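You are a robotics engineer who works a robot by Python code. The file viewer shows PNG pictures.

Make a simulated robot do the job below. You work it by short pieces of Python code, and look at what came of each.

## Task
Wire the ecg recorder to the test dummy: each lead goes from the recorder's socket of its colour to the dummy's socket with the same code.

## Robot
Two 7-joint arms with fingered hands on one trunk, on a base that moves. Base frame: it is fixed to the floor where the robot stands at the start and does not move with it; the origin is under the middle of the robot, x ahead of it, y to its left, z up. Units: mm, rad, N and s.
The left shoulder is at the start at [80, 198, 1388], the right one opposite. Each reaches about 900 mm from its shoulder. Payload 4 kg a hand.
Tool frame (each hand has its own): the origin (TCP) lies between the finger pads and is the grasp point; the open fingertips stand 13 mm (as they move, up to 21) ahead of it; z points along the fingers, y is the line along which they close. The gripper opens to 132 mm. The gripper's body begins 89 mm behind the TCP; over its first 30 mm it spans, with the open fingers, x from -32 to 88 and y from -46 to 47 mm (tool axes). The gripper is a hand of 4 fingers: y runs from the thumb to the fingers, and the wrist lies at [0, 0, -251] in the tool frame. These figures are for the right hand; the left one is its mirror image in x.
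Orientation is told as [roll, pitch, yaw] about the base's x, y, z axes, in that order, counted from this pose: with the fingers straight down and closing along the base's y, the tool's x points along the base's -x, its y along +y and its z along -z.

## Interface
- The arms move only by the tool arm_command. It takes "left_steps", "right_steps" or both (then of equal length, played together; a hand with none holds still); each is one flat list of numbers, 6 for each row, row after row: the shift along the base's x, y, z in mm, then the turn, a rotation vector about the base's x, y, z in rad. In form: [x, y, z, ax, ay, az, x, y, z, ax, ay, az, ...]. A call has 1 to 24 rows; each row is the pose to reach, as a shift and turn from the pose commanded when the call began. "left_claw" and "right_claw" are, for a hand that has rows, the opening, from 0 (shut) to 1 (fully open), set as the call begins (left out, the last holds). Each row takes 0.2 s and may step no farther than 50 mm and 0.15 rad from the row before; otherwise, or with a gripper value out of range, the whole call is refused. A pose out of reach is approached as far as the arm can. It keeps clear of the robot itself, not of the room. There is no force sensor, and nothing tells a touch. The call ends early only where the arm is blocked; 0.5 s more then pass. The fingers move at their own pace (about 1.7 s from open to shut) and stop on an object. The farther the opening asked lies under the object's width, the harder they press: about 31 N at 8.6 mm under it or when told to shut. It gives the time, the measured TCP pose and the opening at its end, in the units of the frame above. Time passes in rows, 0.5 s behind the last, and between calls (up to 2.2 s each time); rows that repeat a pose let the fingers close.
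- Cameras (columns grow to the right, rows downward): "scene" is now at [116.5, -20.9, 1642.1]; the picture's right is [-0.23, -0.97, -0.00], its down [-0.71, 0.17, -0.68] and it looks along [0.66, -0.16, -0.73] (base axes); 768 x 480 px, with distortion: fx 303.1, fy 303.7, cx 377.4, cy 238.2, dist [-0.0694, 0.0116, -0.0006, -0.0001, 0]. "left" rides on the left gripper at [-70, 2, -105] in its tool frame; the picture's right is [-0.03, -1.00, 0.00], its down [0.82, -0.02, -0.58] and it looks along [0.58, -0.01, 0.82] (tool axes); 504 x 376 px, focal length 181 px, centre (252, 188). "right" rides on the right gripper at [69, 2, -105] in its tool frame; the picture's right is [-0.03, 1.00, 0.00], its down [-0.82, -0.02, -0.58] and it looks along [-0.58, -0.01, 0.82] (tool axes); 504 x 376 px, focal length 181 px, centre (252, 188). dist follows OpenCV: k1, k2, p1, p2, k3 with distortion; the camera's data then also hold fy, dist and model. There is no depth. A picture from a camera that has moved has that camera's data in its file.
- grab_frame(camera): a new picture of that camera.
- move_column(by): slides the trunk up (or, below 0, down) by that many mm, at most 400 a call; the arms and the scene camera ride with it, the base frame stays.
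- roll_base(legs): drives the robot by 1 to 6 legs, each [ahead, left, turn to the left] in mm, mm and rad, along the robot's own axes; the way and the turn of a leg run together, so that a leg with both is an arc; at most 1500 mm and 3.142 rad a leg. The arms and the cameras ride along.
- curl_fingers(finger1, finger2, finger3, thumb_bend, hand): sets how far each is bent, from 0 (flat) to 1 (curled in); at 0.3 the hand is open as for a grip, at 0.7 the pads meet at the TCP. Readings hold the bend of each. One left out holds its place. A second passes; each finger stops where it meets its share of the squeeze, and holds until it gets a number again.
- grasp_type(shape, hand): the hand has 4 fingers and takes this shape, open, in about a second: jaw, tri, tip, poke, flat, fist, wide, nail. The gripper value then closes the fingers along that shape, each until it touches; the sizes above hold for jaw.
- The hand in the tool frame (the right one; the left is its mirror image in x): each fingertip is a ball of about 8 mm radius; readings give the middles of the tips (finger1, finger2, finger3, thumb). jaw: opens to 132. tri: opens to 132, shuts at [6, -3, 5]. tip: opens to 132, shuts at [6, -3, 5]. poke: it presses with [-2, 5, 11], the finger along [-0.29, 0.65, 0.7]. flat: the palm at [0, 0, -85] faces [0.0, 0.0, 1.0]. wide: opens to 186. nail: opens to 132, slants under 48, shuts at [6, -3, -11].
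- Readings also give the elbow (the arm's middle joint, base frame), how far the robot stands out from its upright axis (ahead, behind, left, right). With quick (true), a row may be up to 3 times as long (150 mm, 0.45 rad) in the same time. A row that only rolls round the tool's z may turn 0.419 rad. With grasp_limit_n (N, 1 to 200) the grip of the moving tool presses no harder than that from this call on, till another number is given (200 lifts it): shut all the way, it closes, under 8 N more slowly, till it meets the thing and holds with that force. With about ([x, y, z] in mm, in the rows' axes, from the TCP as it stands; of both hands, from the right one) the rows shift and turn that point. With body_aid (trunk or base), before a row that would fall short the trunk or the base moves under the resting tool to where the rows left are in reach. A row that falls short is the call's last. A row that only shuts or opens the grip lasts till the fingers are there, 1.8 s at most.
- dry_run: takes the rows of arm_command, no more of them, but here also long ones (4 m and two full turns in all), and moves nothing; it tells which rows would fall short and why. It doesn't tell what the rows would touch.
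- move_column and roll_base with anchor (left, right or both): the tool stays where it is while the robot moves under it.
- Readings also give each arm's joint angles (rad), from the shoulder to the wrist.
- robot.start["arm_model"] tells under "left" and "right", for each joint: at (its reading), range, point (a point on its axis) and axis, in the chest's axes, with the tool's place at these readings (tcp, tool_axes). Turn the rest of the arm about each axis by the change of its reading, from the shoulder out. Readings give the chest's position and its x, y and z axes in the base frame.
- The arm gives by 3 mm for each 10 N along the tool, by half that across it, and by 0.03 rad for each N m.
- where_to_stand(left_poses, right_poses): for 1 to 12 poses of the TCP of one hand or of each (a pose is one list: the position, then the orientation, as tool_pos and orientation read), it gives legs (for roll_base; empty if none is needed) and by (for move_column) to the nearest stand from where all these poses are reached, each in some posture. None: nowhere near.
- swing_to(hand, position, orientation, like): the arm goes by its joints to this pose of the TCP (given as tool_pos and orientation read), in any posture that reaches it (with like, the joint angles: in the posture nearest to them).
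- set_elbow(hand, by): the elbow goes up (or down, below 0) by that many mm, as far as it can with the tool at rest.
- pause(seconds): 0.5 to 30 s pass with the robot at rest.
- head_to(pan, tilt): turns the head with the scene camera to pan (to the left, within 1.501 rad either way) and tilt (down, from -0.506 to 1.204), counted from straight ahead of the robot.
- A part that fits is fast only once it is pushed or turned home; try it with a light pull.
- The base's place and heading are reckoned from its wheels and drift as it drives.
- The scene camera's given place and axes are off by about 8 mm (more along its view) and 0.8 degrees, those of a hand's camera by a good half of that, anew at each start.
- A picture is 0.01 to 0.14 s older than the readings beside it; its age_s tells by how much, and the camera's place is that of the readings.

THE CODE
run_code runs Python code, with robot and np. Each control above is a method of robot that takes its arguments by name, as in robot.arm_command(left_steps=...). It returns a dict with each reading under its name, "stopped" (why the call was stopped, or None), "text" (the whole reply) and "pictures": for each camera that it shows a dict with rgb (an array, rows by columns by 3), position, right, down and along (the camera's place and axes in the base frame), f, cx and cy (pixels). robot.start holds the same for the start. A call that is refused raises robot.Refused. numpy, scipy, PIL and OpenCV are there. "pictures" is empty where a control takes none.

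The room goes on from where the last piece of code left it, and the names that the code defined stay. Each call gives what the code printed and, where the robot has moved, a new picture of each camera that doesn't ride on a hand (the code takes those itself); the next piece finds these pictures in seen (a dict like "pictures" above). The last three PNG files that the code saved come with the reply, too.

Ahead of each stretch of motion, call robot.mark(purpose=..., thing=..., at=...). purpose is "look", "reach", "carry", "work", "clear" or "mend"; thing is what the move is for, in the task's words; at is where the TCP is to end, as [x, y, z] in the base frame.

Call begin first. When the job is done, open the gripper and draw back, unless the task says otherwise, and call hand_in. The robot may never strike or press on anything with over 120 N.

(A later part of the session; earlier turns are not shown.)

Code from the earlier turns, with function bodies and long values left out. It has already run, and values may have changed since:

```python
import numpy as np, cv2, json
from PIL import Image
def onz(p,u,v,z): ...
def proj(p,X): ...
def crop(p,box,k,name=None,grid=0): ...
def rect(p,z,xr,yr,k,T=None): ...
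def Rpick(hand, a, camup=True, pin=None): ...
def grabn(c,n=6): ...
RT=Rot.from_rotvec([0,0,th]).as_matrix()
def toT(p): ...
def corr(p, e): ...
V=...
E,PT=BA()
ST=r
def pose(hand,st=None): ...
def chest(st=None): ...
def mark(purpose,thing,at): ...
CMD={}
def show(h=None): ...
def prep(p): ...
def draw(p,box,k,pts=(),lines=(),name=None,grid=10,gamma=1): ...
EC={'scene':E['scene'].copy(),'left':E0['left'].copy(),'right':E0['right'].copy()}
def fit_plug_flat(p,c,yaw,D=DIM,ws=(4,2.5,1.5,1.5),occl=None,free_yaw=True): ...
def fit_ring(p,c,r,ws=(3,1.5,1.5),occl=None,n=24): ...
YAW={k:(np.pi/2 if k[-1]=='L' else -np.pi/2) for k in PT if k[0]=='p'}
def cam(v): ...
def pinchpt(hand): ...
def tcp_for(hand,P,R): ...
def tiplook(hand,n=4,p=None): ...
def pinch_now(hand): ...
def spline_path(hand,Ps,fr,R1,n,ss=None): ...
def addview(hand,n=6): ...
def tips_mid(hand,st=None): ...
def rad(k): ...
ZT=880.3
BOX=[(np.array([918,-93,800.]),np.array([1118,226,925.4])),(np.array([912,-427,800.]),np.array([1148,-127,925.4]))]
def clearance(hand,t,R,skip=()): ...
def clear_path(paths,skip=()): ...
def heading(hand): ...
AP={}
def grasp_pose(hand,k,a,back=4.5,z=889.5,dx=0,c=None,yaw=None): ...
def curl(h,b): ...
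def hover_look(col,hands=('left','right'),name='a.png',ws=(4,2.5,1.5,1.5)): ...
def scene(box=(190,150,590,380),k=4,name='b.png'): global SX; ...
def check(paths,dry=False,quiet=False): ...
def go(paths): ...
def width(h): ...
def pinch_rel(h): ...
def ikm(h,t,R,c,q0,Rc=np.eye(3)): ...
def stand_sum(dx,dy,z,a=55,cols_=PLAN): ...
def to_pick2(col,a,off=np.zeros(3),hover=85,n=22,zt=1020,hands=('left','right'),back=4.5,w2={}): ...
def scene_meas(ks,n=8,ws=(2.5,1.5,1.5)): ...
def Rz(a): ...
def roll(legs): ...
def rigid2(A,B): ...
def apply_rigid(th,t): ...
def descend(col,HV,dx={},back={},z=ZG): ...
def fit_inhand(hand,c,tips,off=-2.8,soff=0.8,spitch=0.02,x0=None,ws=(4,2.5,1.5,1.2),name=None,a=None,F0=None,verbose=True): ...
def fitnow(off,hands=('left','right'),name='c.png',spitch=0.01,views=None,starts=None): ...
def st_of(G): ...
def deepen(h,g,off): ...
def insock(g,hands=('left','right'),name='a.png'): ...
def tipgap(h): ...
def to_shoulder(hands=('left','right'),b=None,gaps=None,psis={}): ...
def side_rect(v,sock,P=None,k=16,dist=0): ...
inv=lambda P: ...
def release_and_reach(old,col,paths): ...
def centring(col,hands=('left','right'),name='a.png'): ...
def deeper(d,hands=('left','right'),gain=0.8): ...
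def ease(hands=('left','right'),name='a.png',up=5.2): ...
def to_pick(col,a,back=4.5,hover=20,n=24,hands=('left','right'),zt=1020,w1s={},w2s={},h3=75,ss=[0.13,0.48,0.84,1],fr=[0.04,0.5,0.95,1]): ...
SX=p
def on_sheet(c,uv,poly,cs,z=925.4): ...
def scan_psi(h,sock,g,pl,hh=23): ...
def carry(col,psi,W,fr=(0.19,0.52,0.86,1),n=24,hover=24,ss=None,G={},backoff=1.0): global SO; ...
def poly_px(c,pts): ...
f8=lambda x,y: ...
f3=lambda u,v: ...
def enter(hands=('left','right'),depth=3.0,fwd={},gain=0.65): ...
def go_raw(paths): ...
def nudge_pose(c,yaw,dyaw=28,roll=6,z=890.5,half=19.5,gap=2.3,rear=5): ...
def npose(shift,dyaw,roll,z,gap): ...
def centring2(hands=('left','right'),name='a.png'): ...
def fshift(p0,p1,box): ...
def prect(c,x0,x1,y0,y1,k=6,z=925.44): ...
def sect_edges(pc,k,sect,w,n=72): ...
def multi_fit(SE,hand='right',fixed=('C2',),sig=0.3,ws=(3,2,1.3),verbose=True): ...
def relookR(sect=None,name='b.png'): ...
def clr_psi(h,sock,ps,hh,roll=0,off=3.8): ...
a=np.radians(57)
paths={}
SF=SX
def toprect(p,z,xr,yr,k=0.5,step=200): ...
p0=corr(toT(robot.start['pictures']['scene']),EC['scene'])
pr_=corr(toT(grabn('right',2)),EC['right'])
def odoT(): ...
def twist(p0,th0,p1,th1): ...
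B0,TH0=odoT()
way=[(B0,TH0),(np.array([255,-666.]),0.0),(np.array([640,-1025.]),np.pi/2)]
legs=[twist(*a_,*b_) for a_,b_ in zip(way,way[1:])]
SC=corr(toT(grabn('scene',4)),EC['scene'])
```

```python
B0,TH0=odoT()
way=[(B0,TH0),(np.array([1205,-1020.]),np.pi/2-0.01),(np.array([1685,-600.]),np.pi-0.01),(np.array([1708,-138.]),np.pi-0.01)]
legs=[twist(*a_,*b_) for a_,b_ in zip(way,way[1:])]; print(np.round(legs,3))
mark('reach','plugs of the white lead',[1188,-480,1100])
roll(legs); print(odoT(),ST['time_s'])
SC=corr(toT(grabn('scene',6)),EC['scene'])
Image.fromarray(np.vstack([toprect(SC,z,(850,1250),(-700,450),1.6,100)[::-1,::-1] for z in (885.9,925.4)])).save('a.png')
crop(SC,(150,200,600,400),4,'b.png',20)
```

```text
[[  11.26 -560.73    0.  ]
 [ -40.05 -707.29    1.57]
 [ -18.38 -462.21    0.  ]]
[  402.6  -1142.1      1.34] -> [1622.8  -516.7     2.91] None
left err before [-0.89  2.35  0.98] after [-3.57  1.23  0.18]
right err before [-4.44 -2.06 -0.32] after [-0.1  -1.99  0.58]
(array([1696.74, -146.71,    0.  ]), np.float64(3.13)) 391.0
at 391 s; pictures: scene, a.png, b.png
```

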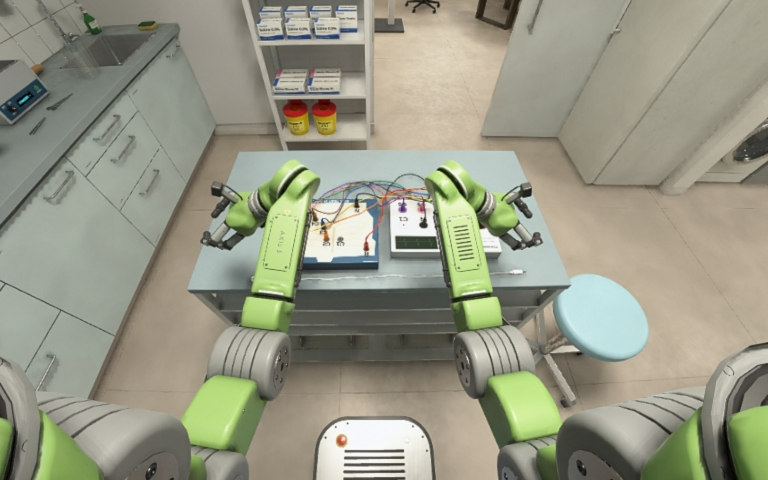

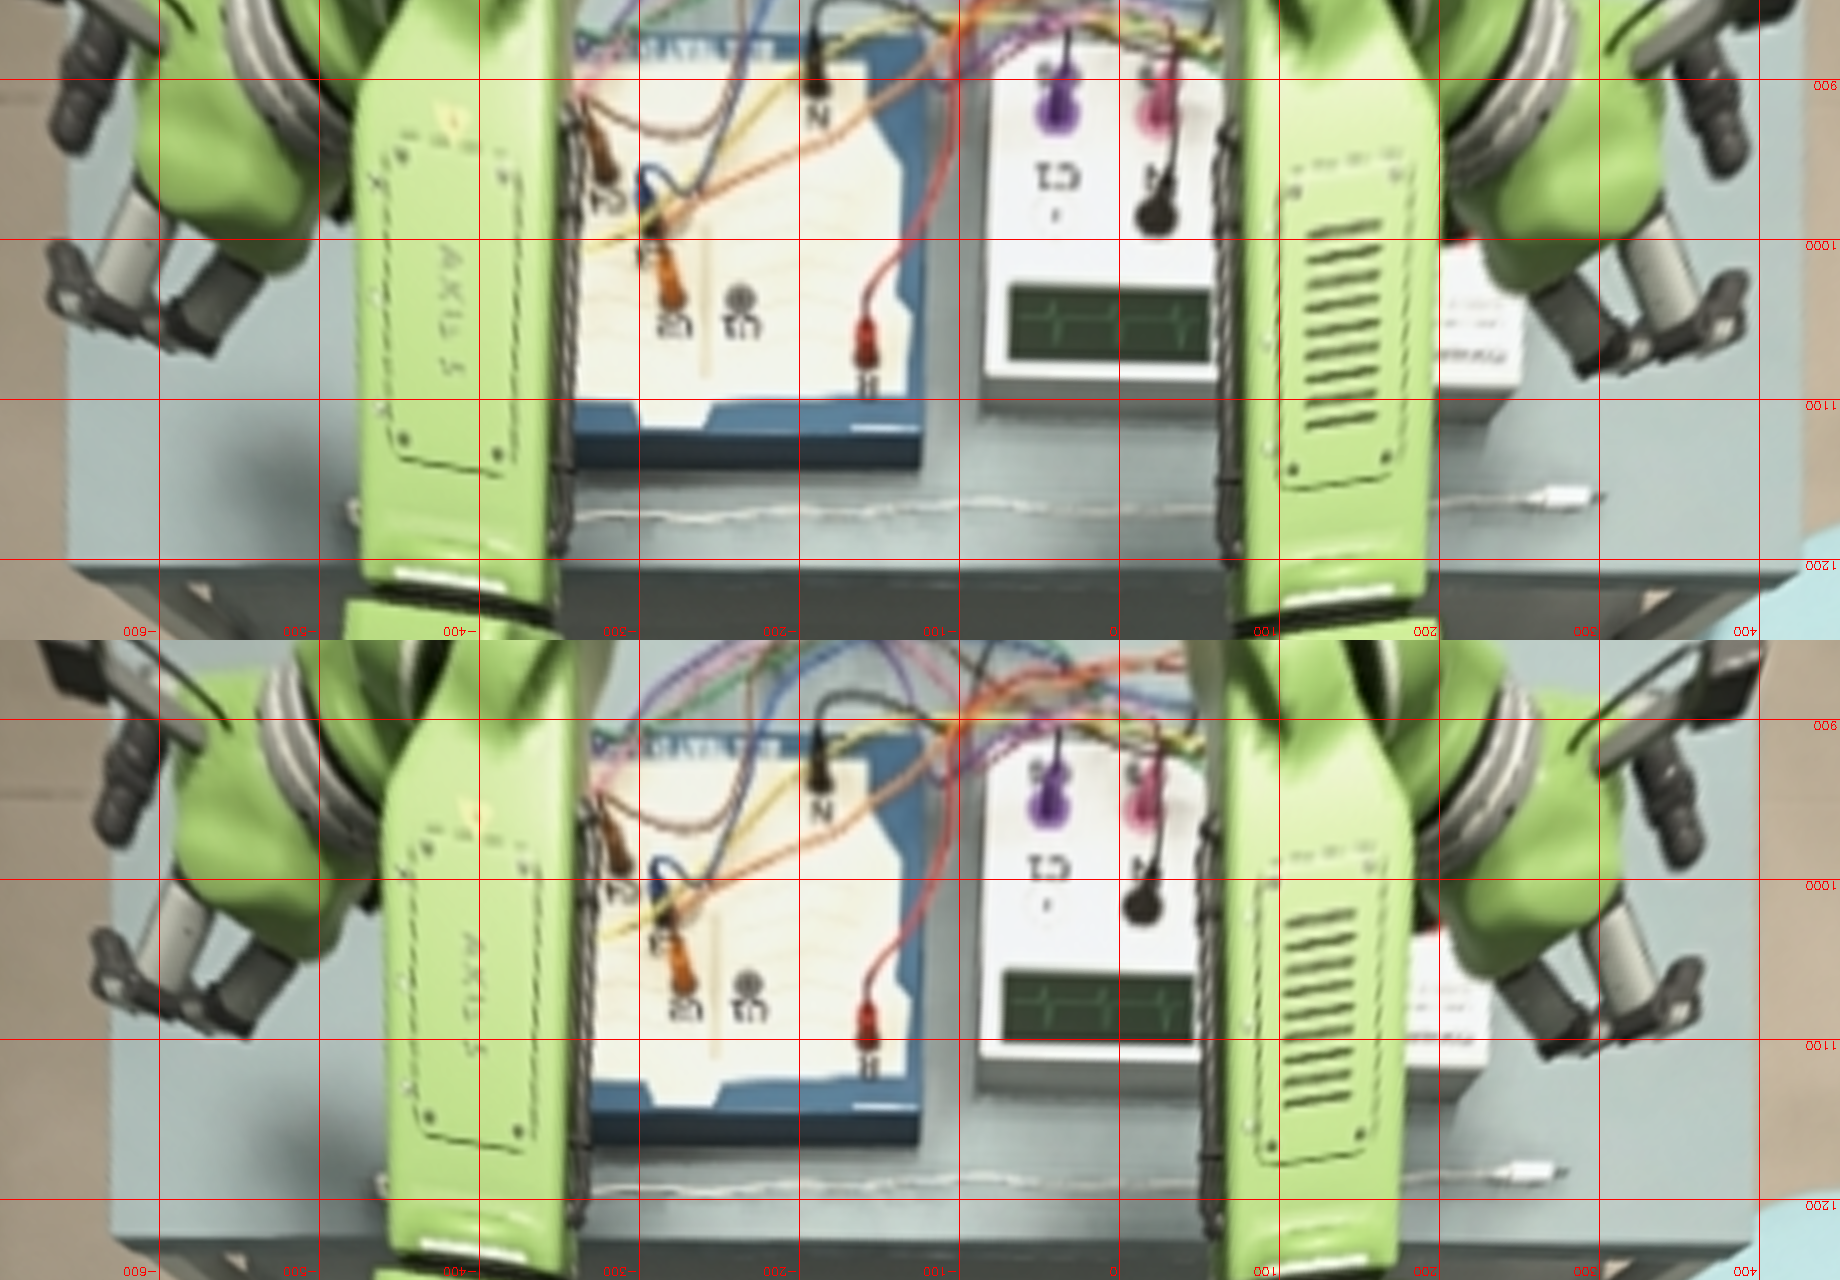

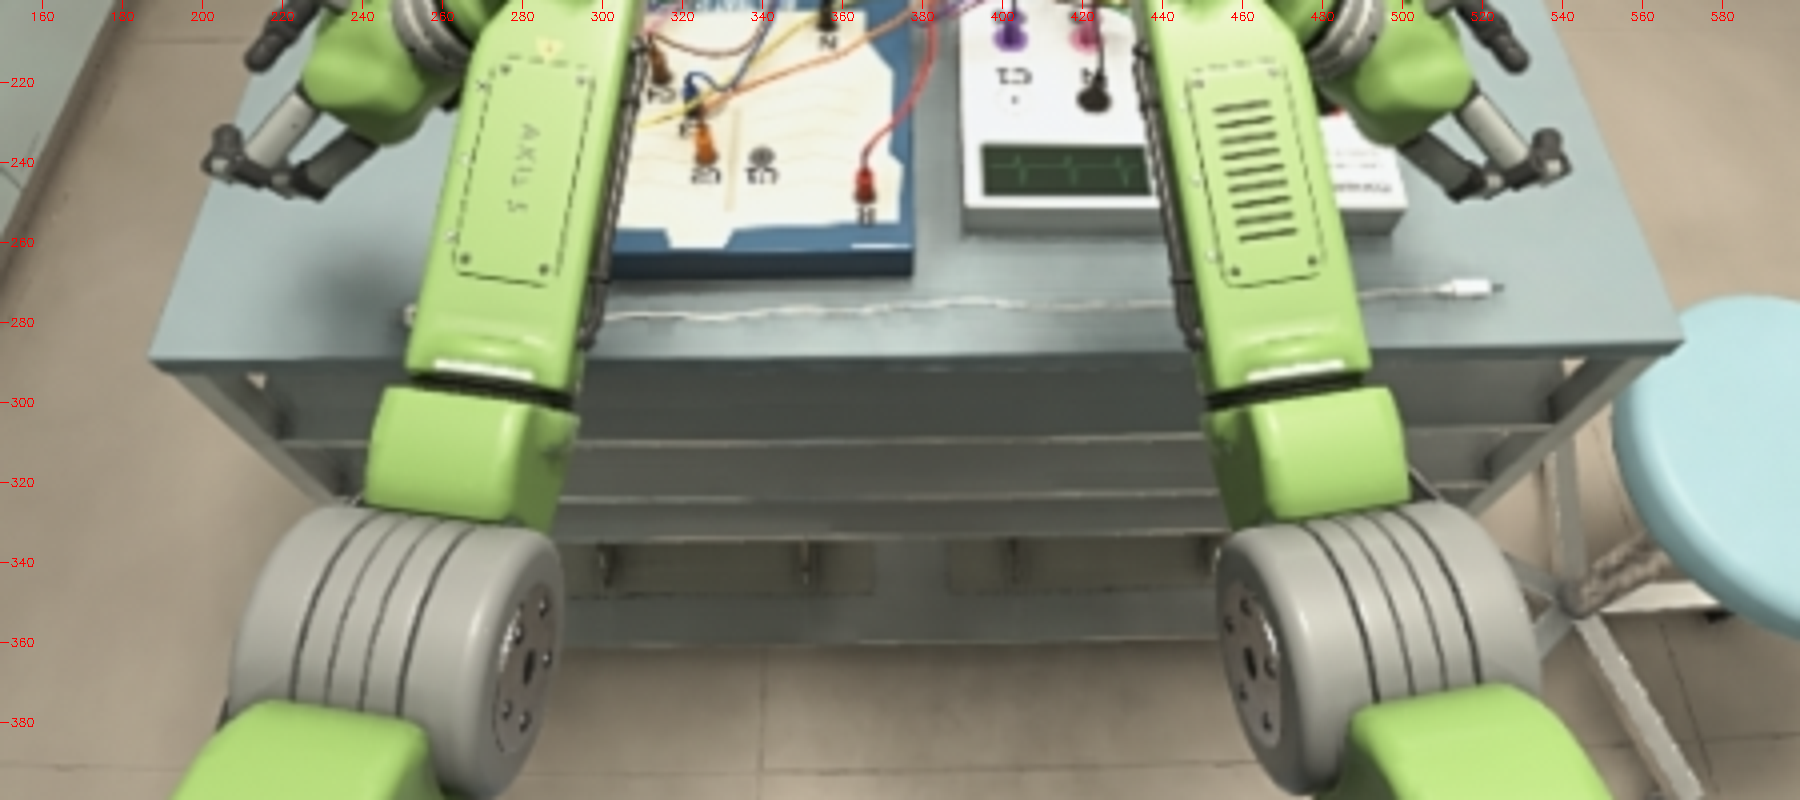

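```python
import copy
PT_old=copy.deepcopy(PT); YAW_old=dict(YAW); RT_old=RT.copy(); BOX_old=copy.deepcopy(BOX)
prep(SC); A_=[];B_=[]; pts=[]
for k in ('C1','black','purple','pink','R','N','C2'):
    X=PT['s_'+k]+[-6.5,7,0]
    def oc(P,X=X,k=k):
        if k=='C1': return np.zeros(len(P),bool)
        Y=np.array([onz(SC,u,v,X[2]) for u,v in P]); return (Y[:,0]-X[0])<-3
    f=fit_ring(SC,X,rad(k),ws=(2.5,1.5,1.5),occl=oc,n=36)
    if f is not None: print(k,(f[0]-PT['s_'+k])[:2],'r %.1f (%.1f) res %.2f n %d'%(f[1],rad(k),f[2],len(f[3]))); pts.append((f[3],(255,0,0)))
    if f is not None and k in('C1','black','purple'): A_.append(PT['s_'+k]); B_.append(f[0])
f=fit_plug_flat(SC,PT['p_whiteL']+[-9,8,0],YAW['p_whiteL'],ws=(2.5,1.5,1.5),free_yaw=False); print('whiteL',f[0],f[0]-PT['p_whiteL'],f[2])
Image.fromarray(draw(SC,(310,190,450,270),12,pts,[])).save('a.png')
print(rigid2(np.array(A_),np.array(B_)))
print('edge',[onz(SC,u,v,ZT).round(1).tolist() for u,v in ((187,288.7),(330,287.7),(420,286.3),(570,284.5))])
Image.fromarray(np.hstack([crop(grabn(h,3),(0,0,504,376),2)[:,:950] for h in ('left','right')])).save('c.png')
show()
```

```text
C1 [-6.48  6.73] r 8.8 (8.9) res 0.10 n 34
black [-7.85  6.45] r 12.9 (13.1) res 0.05 n 19
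purple [-7.03  6.68] r 13.1 (13.1) res 0.03 n 21
pink [-13.54  11.19] r 13.0 (13.1) res 0.33 n 13
R [-7.66  6.58] r 7.8 (8.9) res 0.15 n 21
N [-9.25  6.69] r 8.8 (8.9) res 0.11 n 19
C2 [-7.8   6.83] r 8.6 (8.9) res 0.09 n 21
whiteL [1161.54  277.62  885.92] [-9.43  6.14  0.  ] 0.18446451818244283
(np.float64(0.0041869209501613595), array([-7.51,  2.35,  0.  ]), np.float64(0.3028393003473866))
edge [[1199.2, -659.5, 880.3], [1198.9, -257.1, 880.3], [1198.8, -7.9, 880.3], [1204.7, 427.2, 880.3]]
left t [1169.09 -495.04 1103.  ] err [-3.57  1.23  0.18] [-1.21 -2.7  -8.42] q [-0.117, -0.106, 1.087, 0.929, -0.182, -2.337, -2.508] 
   w 40.1 [0.62, 0.65, 0.65, 0.4] [[-17.9, 27.1, -11.5], [19.0, 16.4, 5.5], [18.9, -16.3, 5.0], [-17.9, -28.1, -10.4]]
right t [1180.8   212.91 1103.4 ] err [-0.1  -1.99  0.58] [ 1.14 -1.65 -4.13] q [-0.129, -0.072, 1.002, 1.002, -0.159, -2.384, -2.487] 
   w 41.9 [0.62, 0.65, 0.65, 0.4] [[18.1, 28.5, -10.0], [-18.0, 16.4, 5.0], [-18.1, -16.2, 4.4], [17.5, -28.4, -10.9]]
at 391 s; pictures: a.png, c.png
```

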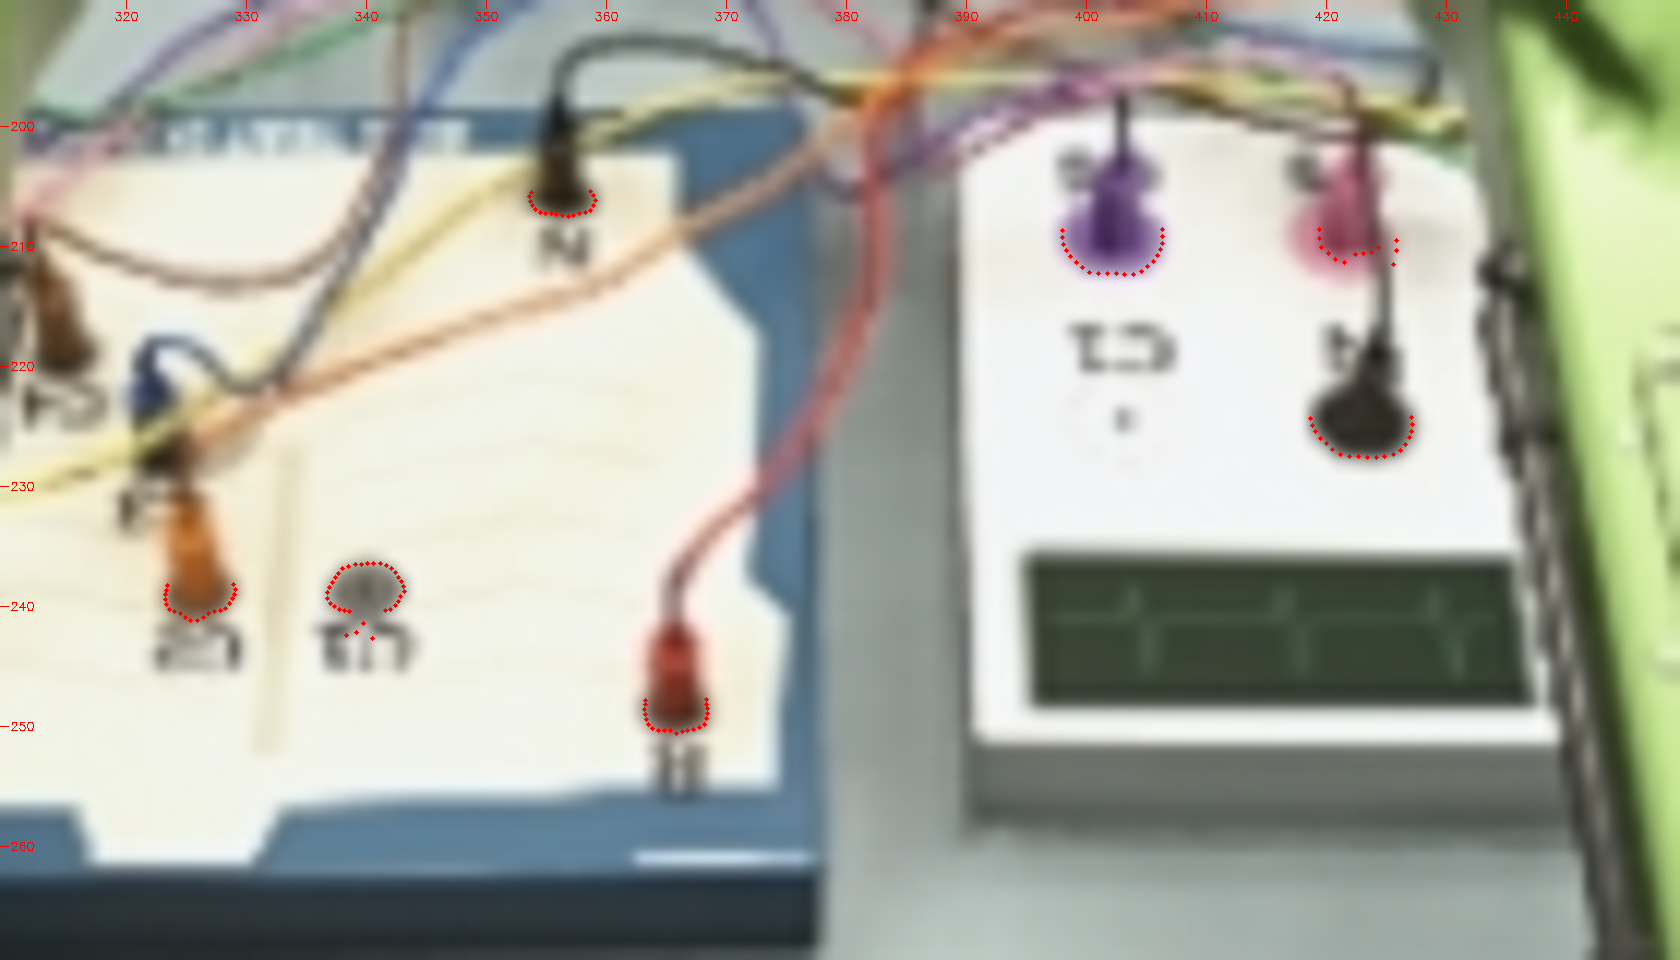

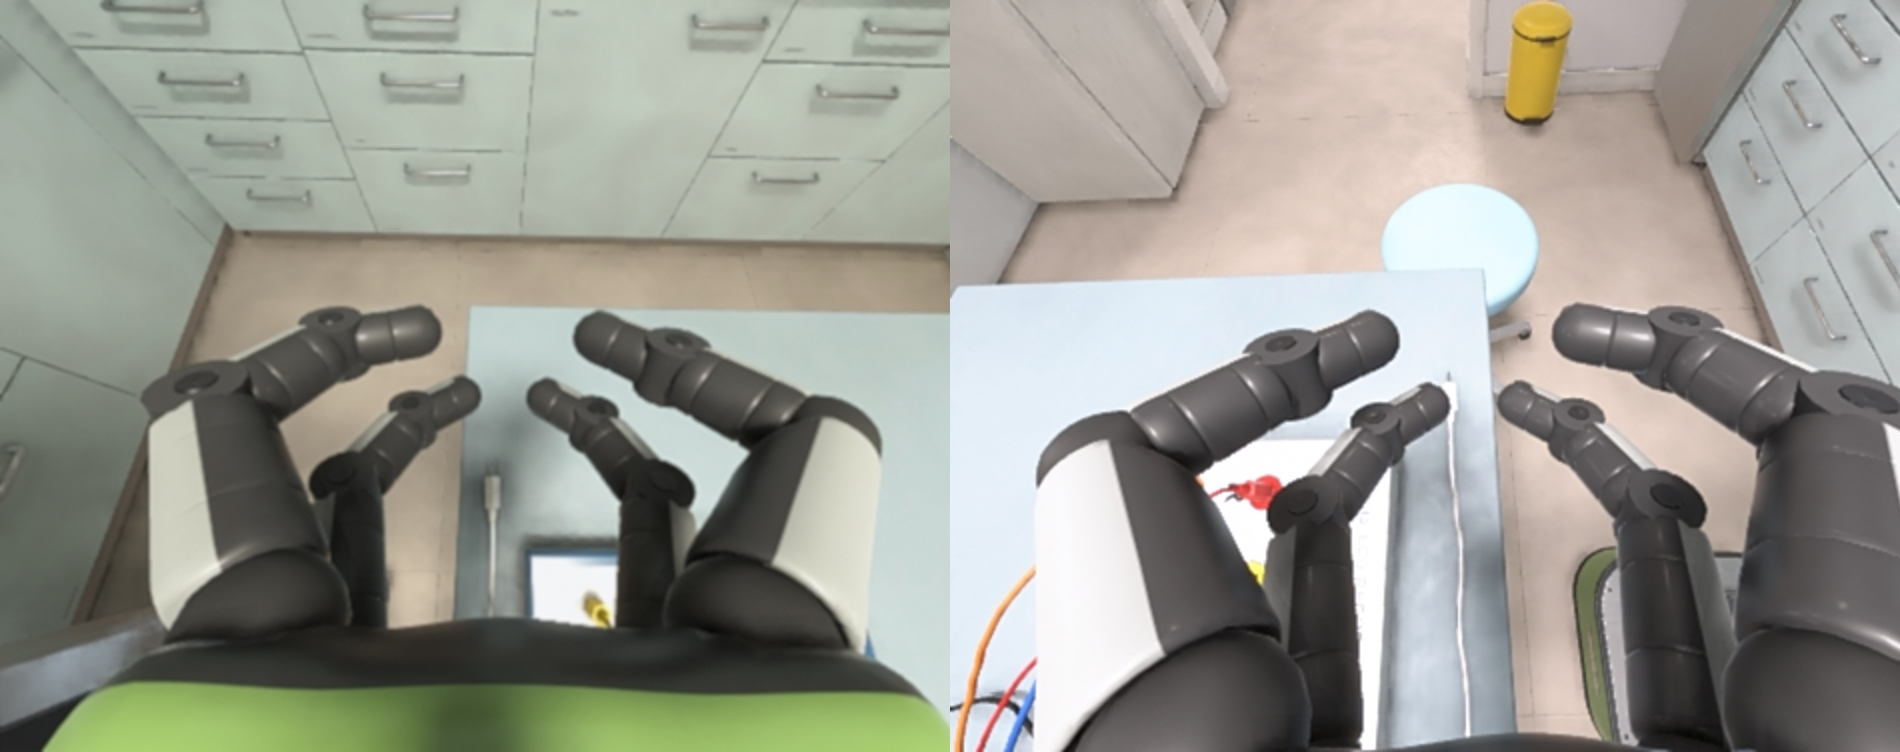

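```python
th=0.003; Xc=np.array([1020,-150,0.]); t_=Xc+[-7.4,6.7,0]-Rz(th)@Xc
M=Rz(-th-np.pi)                      # odometry T -> new frame
RT=RT_old@Rz(th+np.pi)
def newX(X): return M@(Rz(th)@X+t_)
PT={k:newX(v) for k,v in PT_old.items()}; YAW={k:v-np.pi for k,v in YAW_old.items()}
PT['p_whiteL'],PT['p_whiteR']=PT['p_whiteR'],PT['p_whiteL']; YAW['p_whiteL'],YAW['p_whiteR']=np.pi/2,-np.pi/2
BOX=[(np.minimum(newX(lo),newX(hi)),np.maximum(newX(lo),newX(hi))) for lo,hi in BOX_old]
for h in CMD:
    t,R=CMD[h]; CMD[h]=(M@t+([2.5,-0.6,0] if h=='left' else [0.8,0,0]),Rz(-0.005)@M@R)
show(); print(chest()[0]); print(BOX,PT['p_whiteL'],PT['p_whiteR'],PT['s_C1'],PT['s_white'])
vL=addview('left',4); vR=addview('right',4); cL=cam(vL); cR=cam(vR)
def gridrect(c,z,xr,yr,k,step=20):
    a_=rect(c,z,xr,yr,k).copy()
    for x in range(int(np.ceil(xr[0]/step)*step),int(xr[1]),step): yy=int((xr[1]-x)*k); cv2.line(a_,(0,yy),(a_.shape[1],yy),(255,0,0),1); cv2.putText(a_,str(x),(2,yy-2),0,0.4,(255,0,0),1)
    for y in range(int(np.ceil(yr[0]/step)*step),int(yr[1]),step): xx=int((yr[1]-y)*k); cv2.line(a_,(xx,0),(xx,a_.shape[0]),(255,0,0),1); cv2.putText(a_,str(y),(xx+2,12),0,0.4,(255,0,0),1)
    return a_
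Image.fromarray(np.vstack([np.hstack([gridrect(cL,z,(-1220,-1080),(380,540),5),gridrect(cR,z,(-1220,-1080),(-330,-170),5)]) for z in (885.9,925.4)])).save('a.png')
```

```text
left t [-1167.6    498.54  1103.  ] err [ 1.06 -0.64  0.18] [ 1.23  2.69 -3.42] q [-0.117, -0.106, 1.087, 0.929, -0.182, -2.337, -2.508] 
   w 40.1 [0.62, 0.65, 0.65, 0.4] [[-17.9, 27.1, -11.5], [19.0, 16.4, 5.5], [18.9, -16.3, 5.0], [-17.9, -28.1, -10.4]]
right t [-1181.43  -209.37  1103.4 ] err [-0.69  1.99  0.58] [-1.13  1.65  0.87] q [-0.129, -0.072, 1.002, 1.002, -0.159, -2.384, -2.487] 
   w 41.9 [0.62, 0.65, 0.65, 0.4] [[18.1, 28.5, -10.0], [-18.0, 16.4, 5.0], [-18.1, -16.2, 4.4], [17.5, -28.4, -10.9]]
[-1692.23   152.4   1405.4 ]
[(array([-1110.17,  -229.66,   800.  ]), array([-910.17,   89.34,  925.4 ])), (array([-1140.17,   123.34,   800.  ]), array([-904.17,  423.34,  925.4 ]))] [-1173.57   469.05   885.92] [-1163.14  -275.15   885.92] [-1064.74   234.93   925.44] [-1014.37    47.19   925.4 ]
at 391 s; pictures: a.png
```

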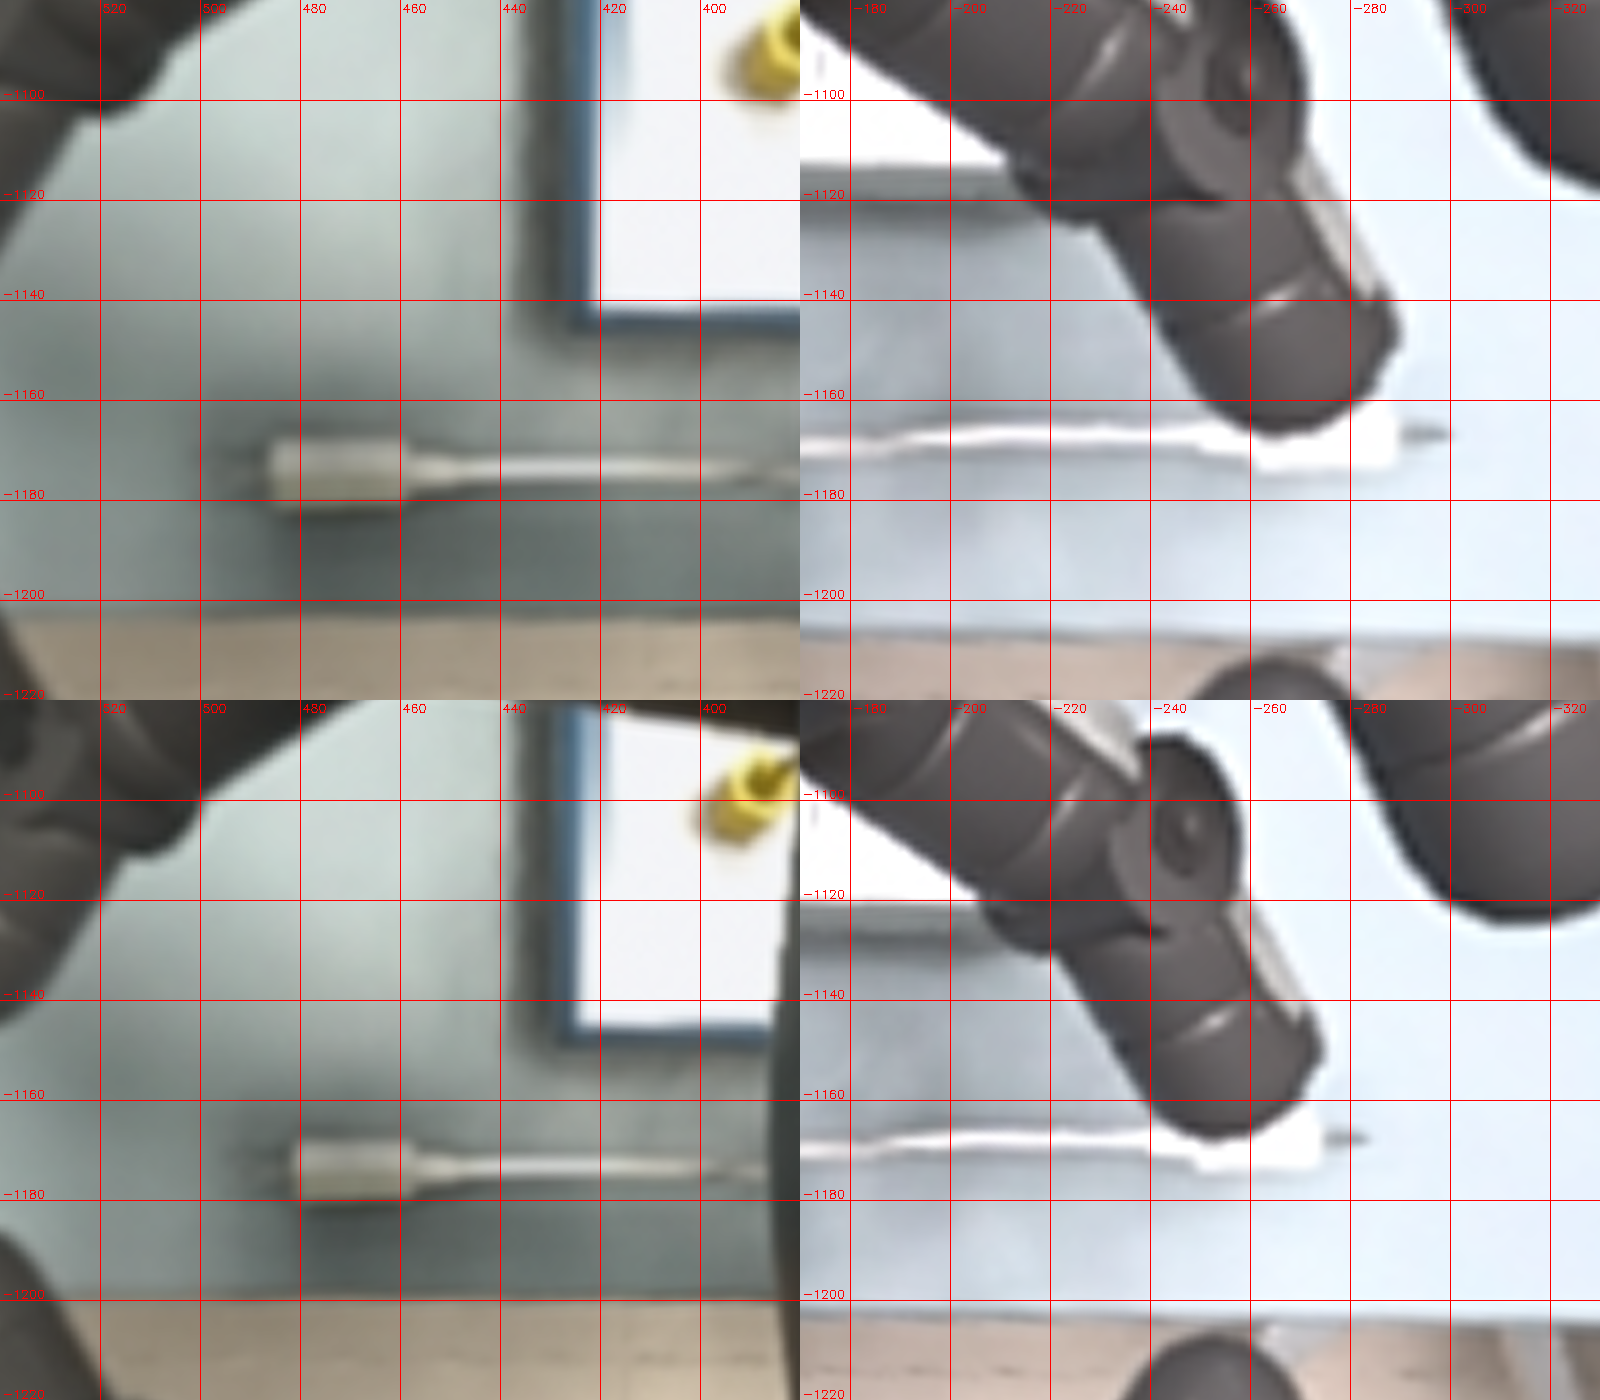

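```python
BOX=[(np.array([-1121,-232,800.]),np.array([-912,89,925.4])),(np.array([-1149,123,800.]),np.array([-905,429,925.4]))]
PT['p_whiteL']=np.array([-1174.5,472.5,885.92]); PT['p_whiteR']=np.array([-1166.3,-275,885.92])
ch,Rc=chest()
for aa in (20,25,30,35,57):
    s='a %d'%aa
    for h,ds in (('left',[(0,0),(0,25),(0,45),(0,52),(-3,52),(0,60)]),('right',[(0,0),(-8,15),(-12,30),(-12,52),(-15,52)])):
        k='p_white'+h[0].upper(); s+=' | '+h[0]
        for d in ds:
            P,R=grasp_pose(h,None,np.radians(aa),5,889.5,0,PT[k]+[d[0],d[1],0],YAW[k]); t=tcp_for(h,P,R); s+=' %.0f'%clearance(h,t,R)['box']
        q,e_,m_=ikm(h,t,R,ch,np.array(ST[h+'_joint angles']),Rc); s+=' (e%.0f m%.0f J4 %.2f J6 %.2f J7 %.2f)'%(e_,m_,q[3],q[5],q[6])
    print(s)
a0=np.radians(27); paths={}
for h in ('left','right'):
    k='p_white'+h[0].upper(); AP[h]=a0; P,R=grasp_pose(h,k,a0,5); P0=pinch_now(h)
    paths[h]=spline_path(h,[P+[0,0,95],P+[0,0,20]],[0.85,1],R,10,ss=[0.6,1])
clear_path(paths); print(check(paths,True))
```

```text
a 20 | l 13 37 55 62 62 69 (e0 m61 J4 0.81 J6 -1.89 J7 -2.79) | r 13 4 6 6 8 (e0 m62 J4 0.90 J6 -1.93 J7 -2.76)
a 25 | l 9 32 50 56 56 63 (e0 m59 J4 0.83 J6 -1.87 J7 -2.75) | r 9 2 5 5 7 (e0 m61 J4 0.91 J6 -1.91 J7 -2.72)
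a 30 | l 5 26 43 49 49 55 (e0 m59 J4 0.83 J6 -1.86 J7 -2.70) | r 5 0 4 4 7 (e0 m61 J4 0.91 J6 -1.90 J7 -2.68)
a 35 | l 1 21 36 42 42 47 (e0 m59 J4 0.81 J6 -1.84 J7 -2.66) | r 1 -1 3 3 6 (e0 m61 J4 0.89 J6 -1.88 J7 -2.64)
a 57 | l -11 -5 4 6 6 7 (e0 m67 J4 0.67 J6 -1.84 J7 -2.38) | r -9 -1 3 3 6 (e0 m67 J4 0.74 J6 -1.88 J7 -2.37)
left {'table': '21@9', 'box': '18@9', 'plugs': '45@9'}
right {'table': '21@9', 'box': '18@9', 'plugs': '99@0'}
hands apart 223
left 10 step 19 0.103 ik 0.0 min [-0.1  -0.15  0.92  0.86 -0.06 -2.37 -2.56] max [ 0.06 -0.11  1.12  0.93  0.24 -2.02 -2.45] end [ 0.06 -0.11  0.92  0.86  0.2  -2.02 -2.56] | trunk margin 53 row 6
right 10 step 25 0.103 ik 0.0 min [-0.04 -0.06  0.76  0.84 -0.08 -2.32 -2.83] max [ 0.25  0.07  1.    1.    0.18 -1.87 -2.56] end [ 0.25  0.07  0.76  0.84  0.14 -1.87 -2.83] | trunk margin 60 row 1
every row is in reach
True
at 391 s; pictures: scene
```

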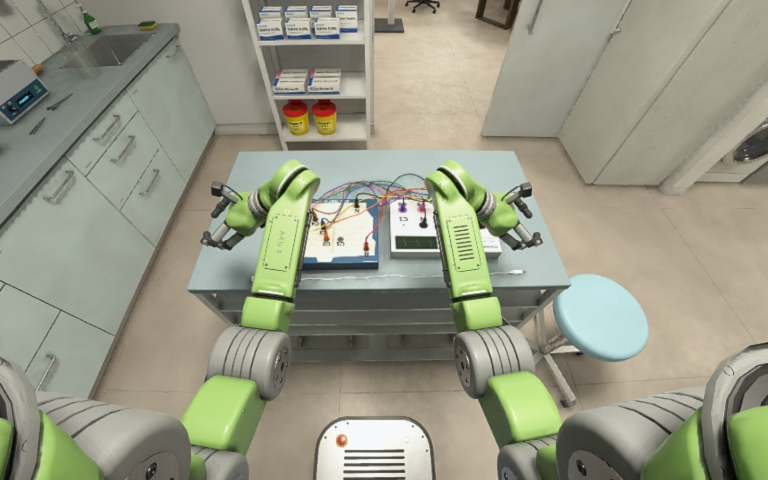

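```python
mark('reach','plugs of the white lead',paths['left'][-1][0]); go(paths)
HV=hover_look('white')
cL=cam([k for k in V if k[0]=='L'][-1]); cR=cam([k for k in V if k[0]=='R'][-1])
Image.fromarray(np.vstack([np.hstack([gridrect(cL,z,(-1220,-1080),(380,540),5),gridrect(cR,z,(-1220,-1080),(-330,-170),5)]) for z in (880.3,925.4)])).save('b.png')
```

```text
left p_whiteL shift [-0.6 -0.1  0. ] yaw 88.2 res 0.77 n 59 bias [ 2.14 -0.75  0.21]
right p_whiteR shift [-2.91  2.24  0.  ] yaw -88.6 res 0.19 n 86 bias [ 1.16  0.69 -0.01]
at 394 s; pictures: scene, a.png, b.png
```

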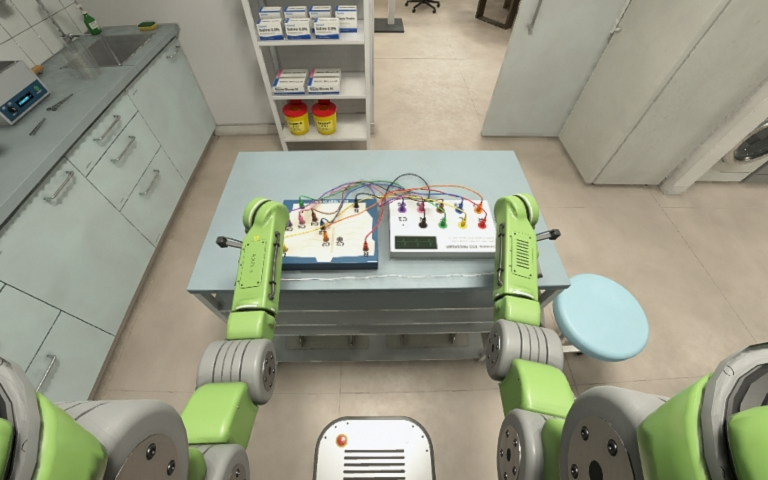

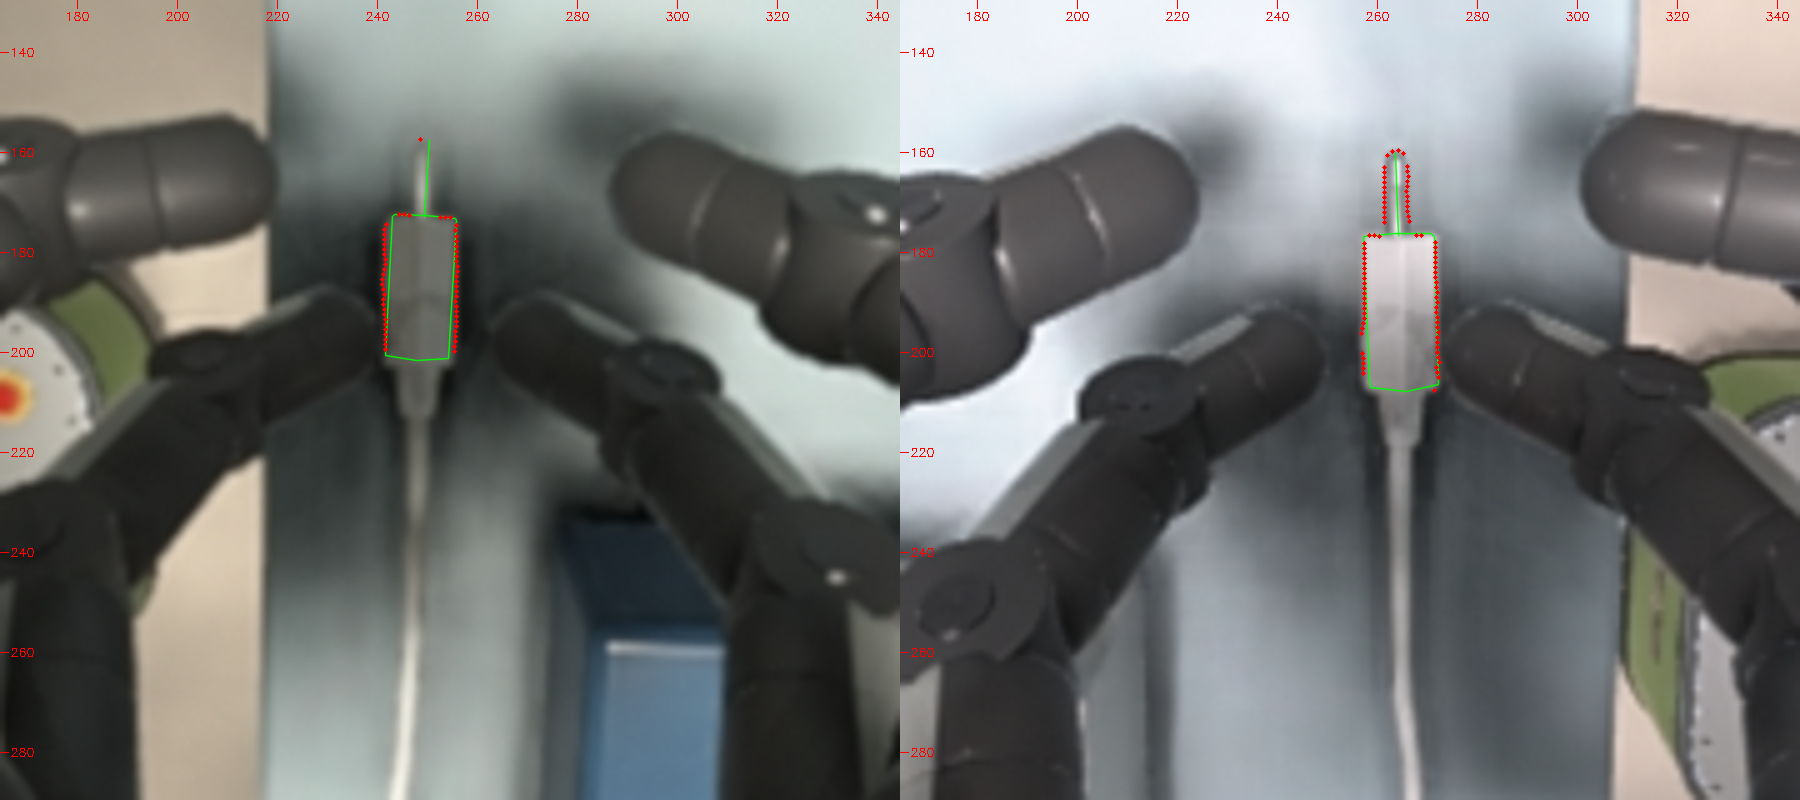

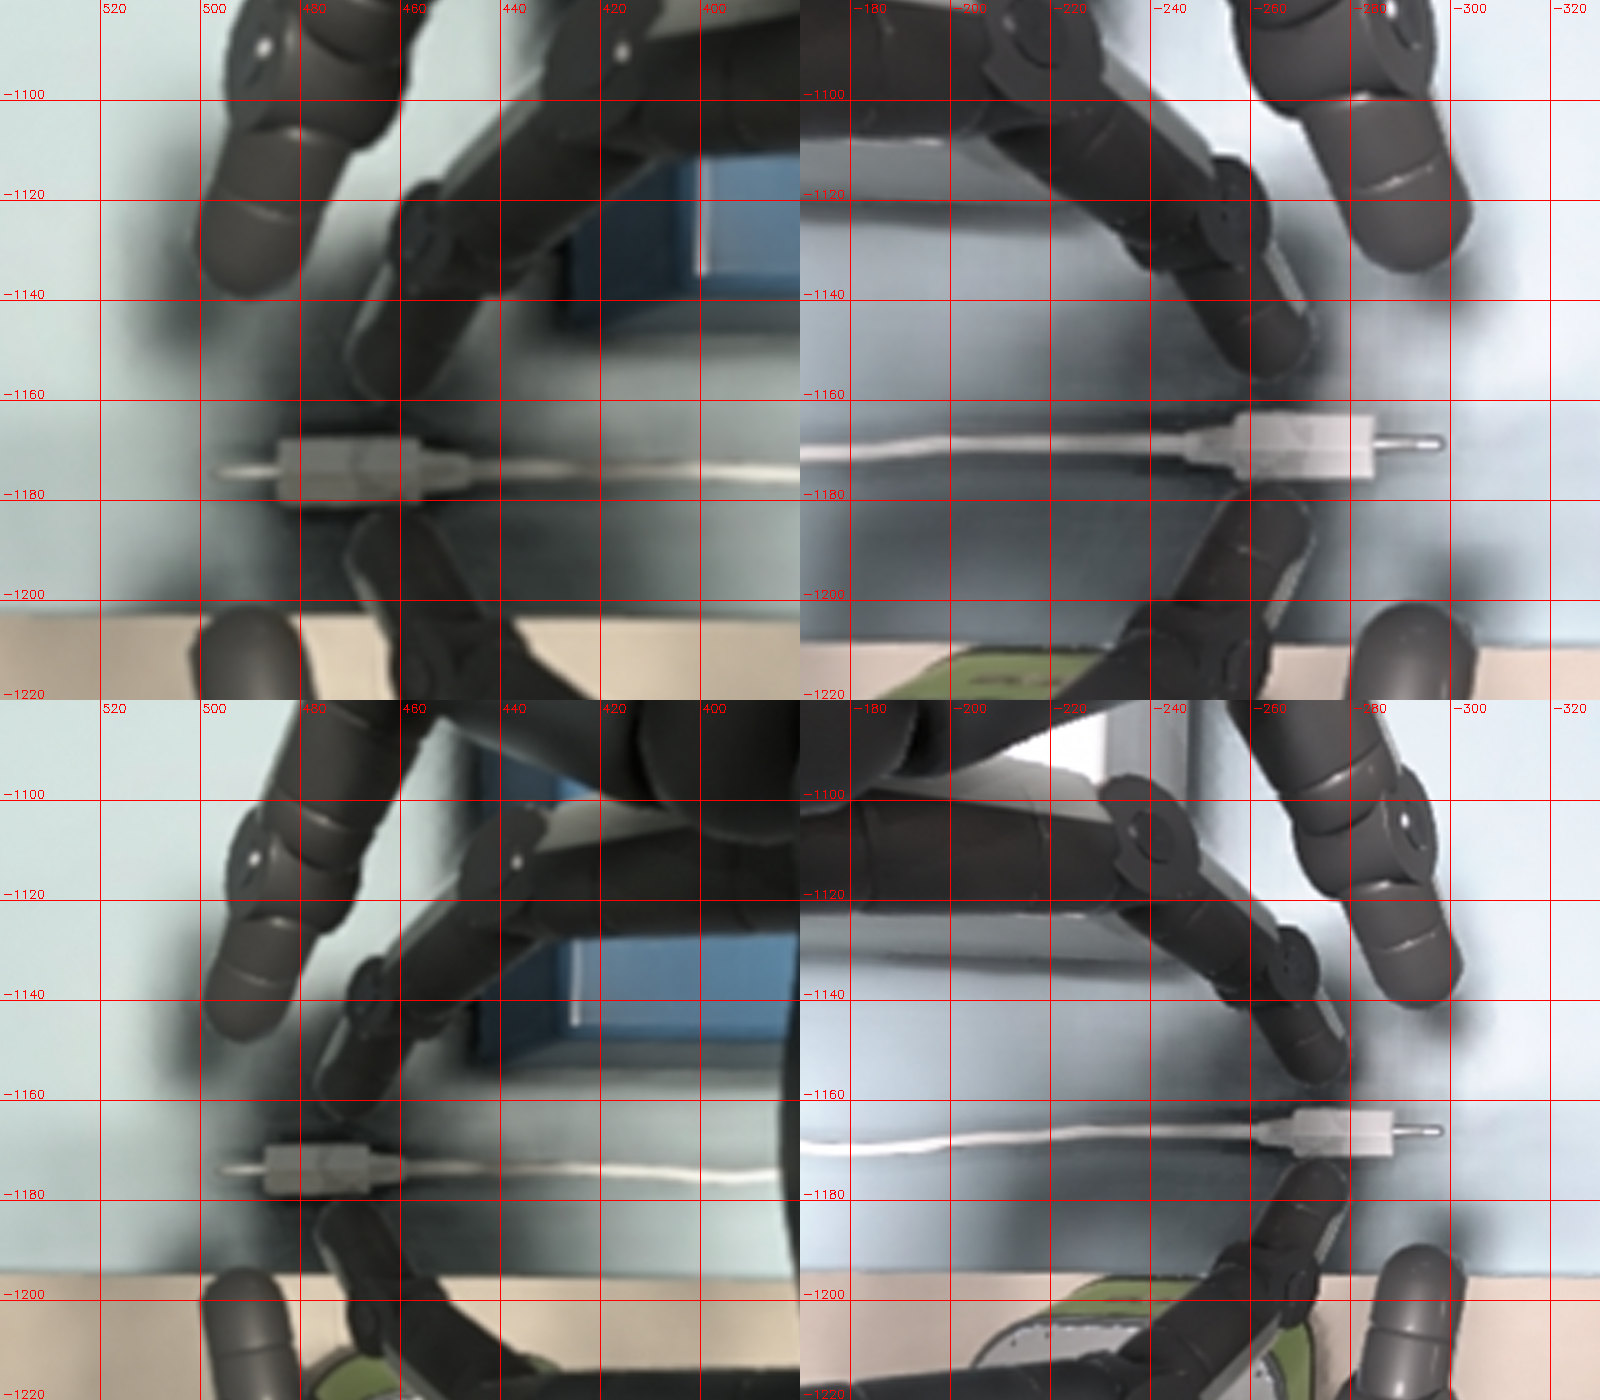

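```python
HV['left']=(HV['left'][0]+[0,-0.3,0],np.radians(90.0),HV['left'][2])
descend('white',HV,dx={'left':-0.2,'right':-0.4},back={'left':4.5,'right':4.5},z={'left':889.9,'right':890.2})
print({h:(pose(h)[0]+pose(h)[1]@pinchpt(h)).round(1).tolist() for h in CMD})
def tipsview(name='a.png',g=0.7):
    ims=[]
    for h in CMD:
        c=tiplook(h); ims.append(draw(c,(215,145,300,230),11,[(proj(c,tips_mid(h)),(0,255,255)),(proj(c,tips_mid(h).mean(0)),(255,0,0))],[],gamma=g))
    Image.fromarray(np.hstack(ims)).save(name)
tipsview()
```

```text
down {'left': [2.8, -1.2, 1.0], 'right': [-0.2, 0.2, 0.8]}
{'left': [-1174.7, 467.1, 890.9], 'right': [-1171.1, -268.7, 890.9]}
at 395 s; pictures: scene, a.png
```

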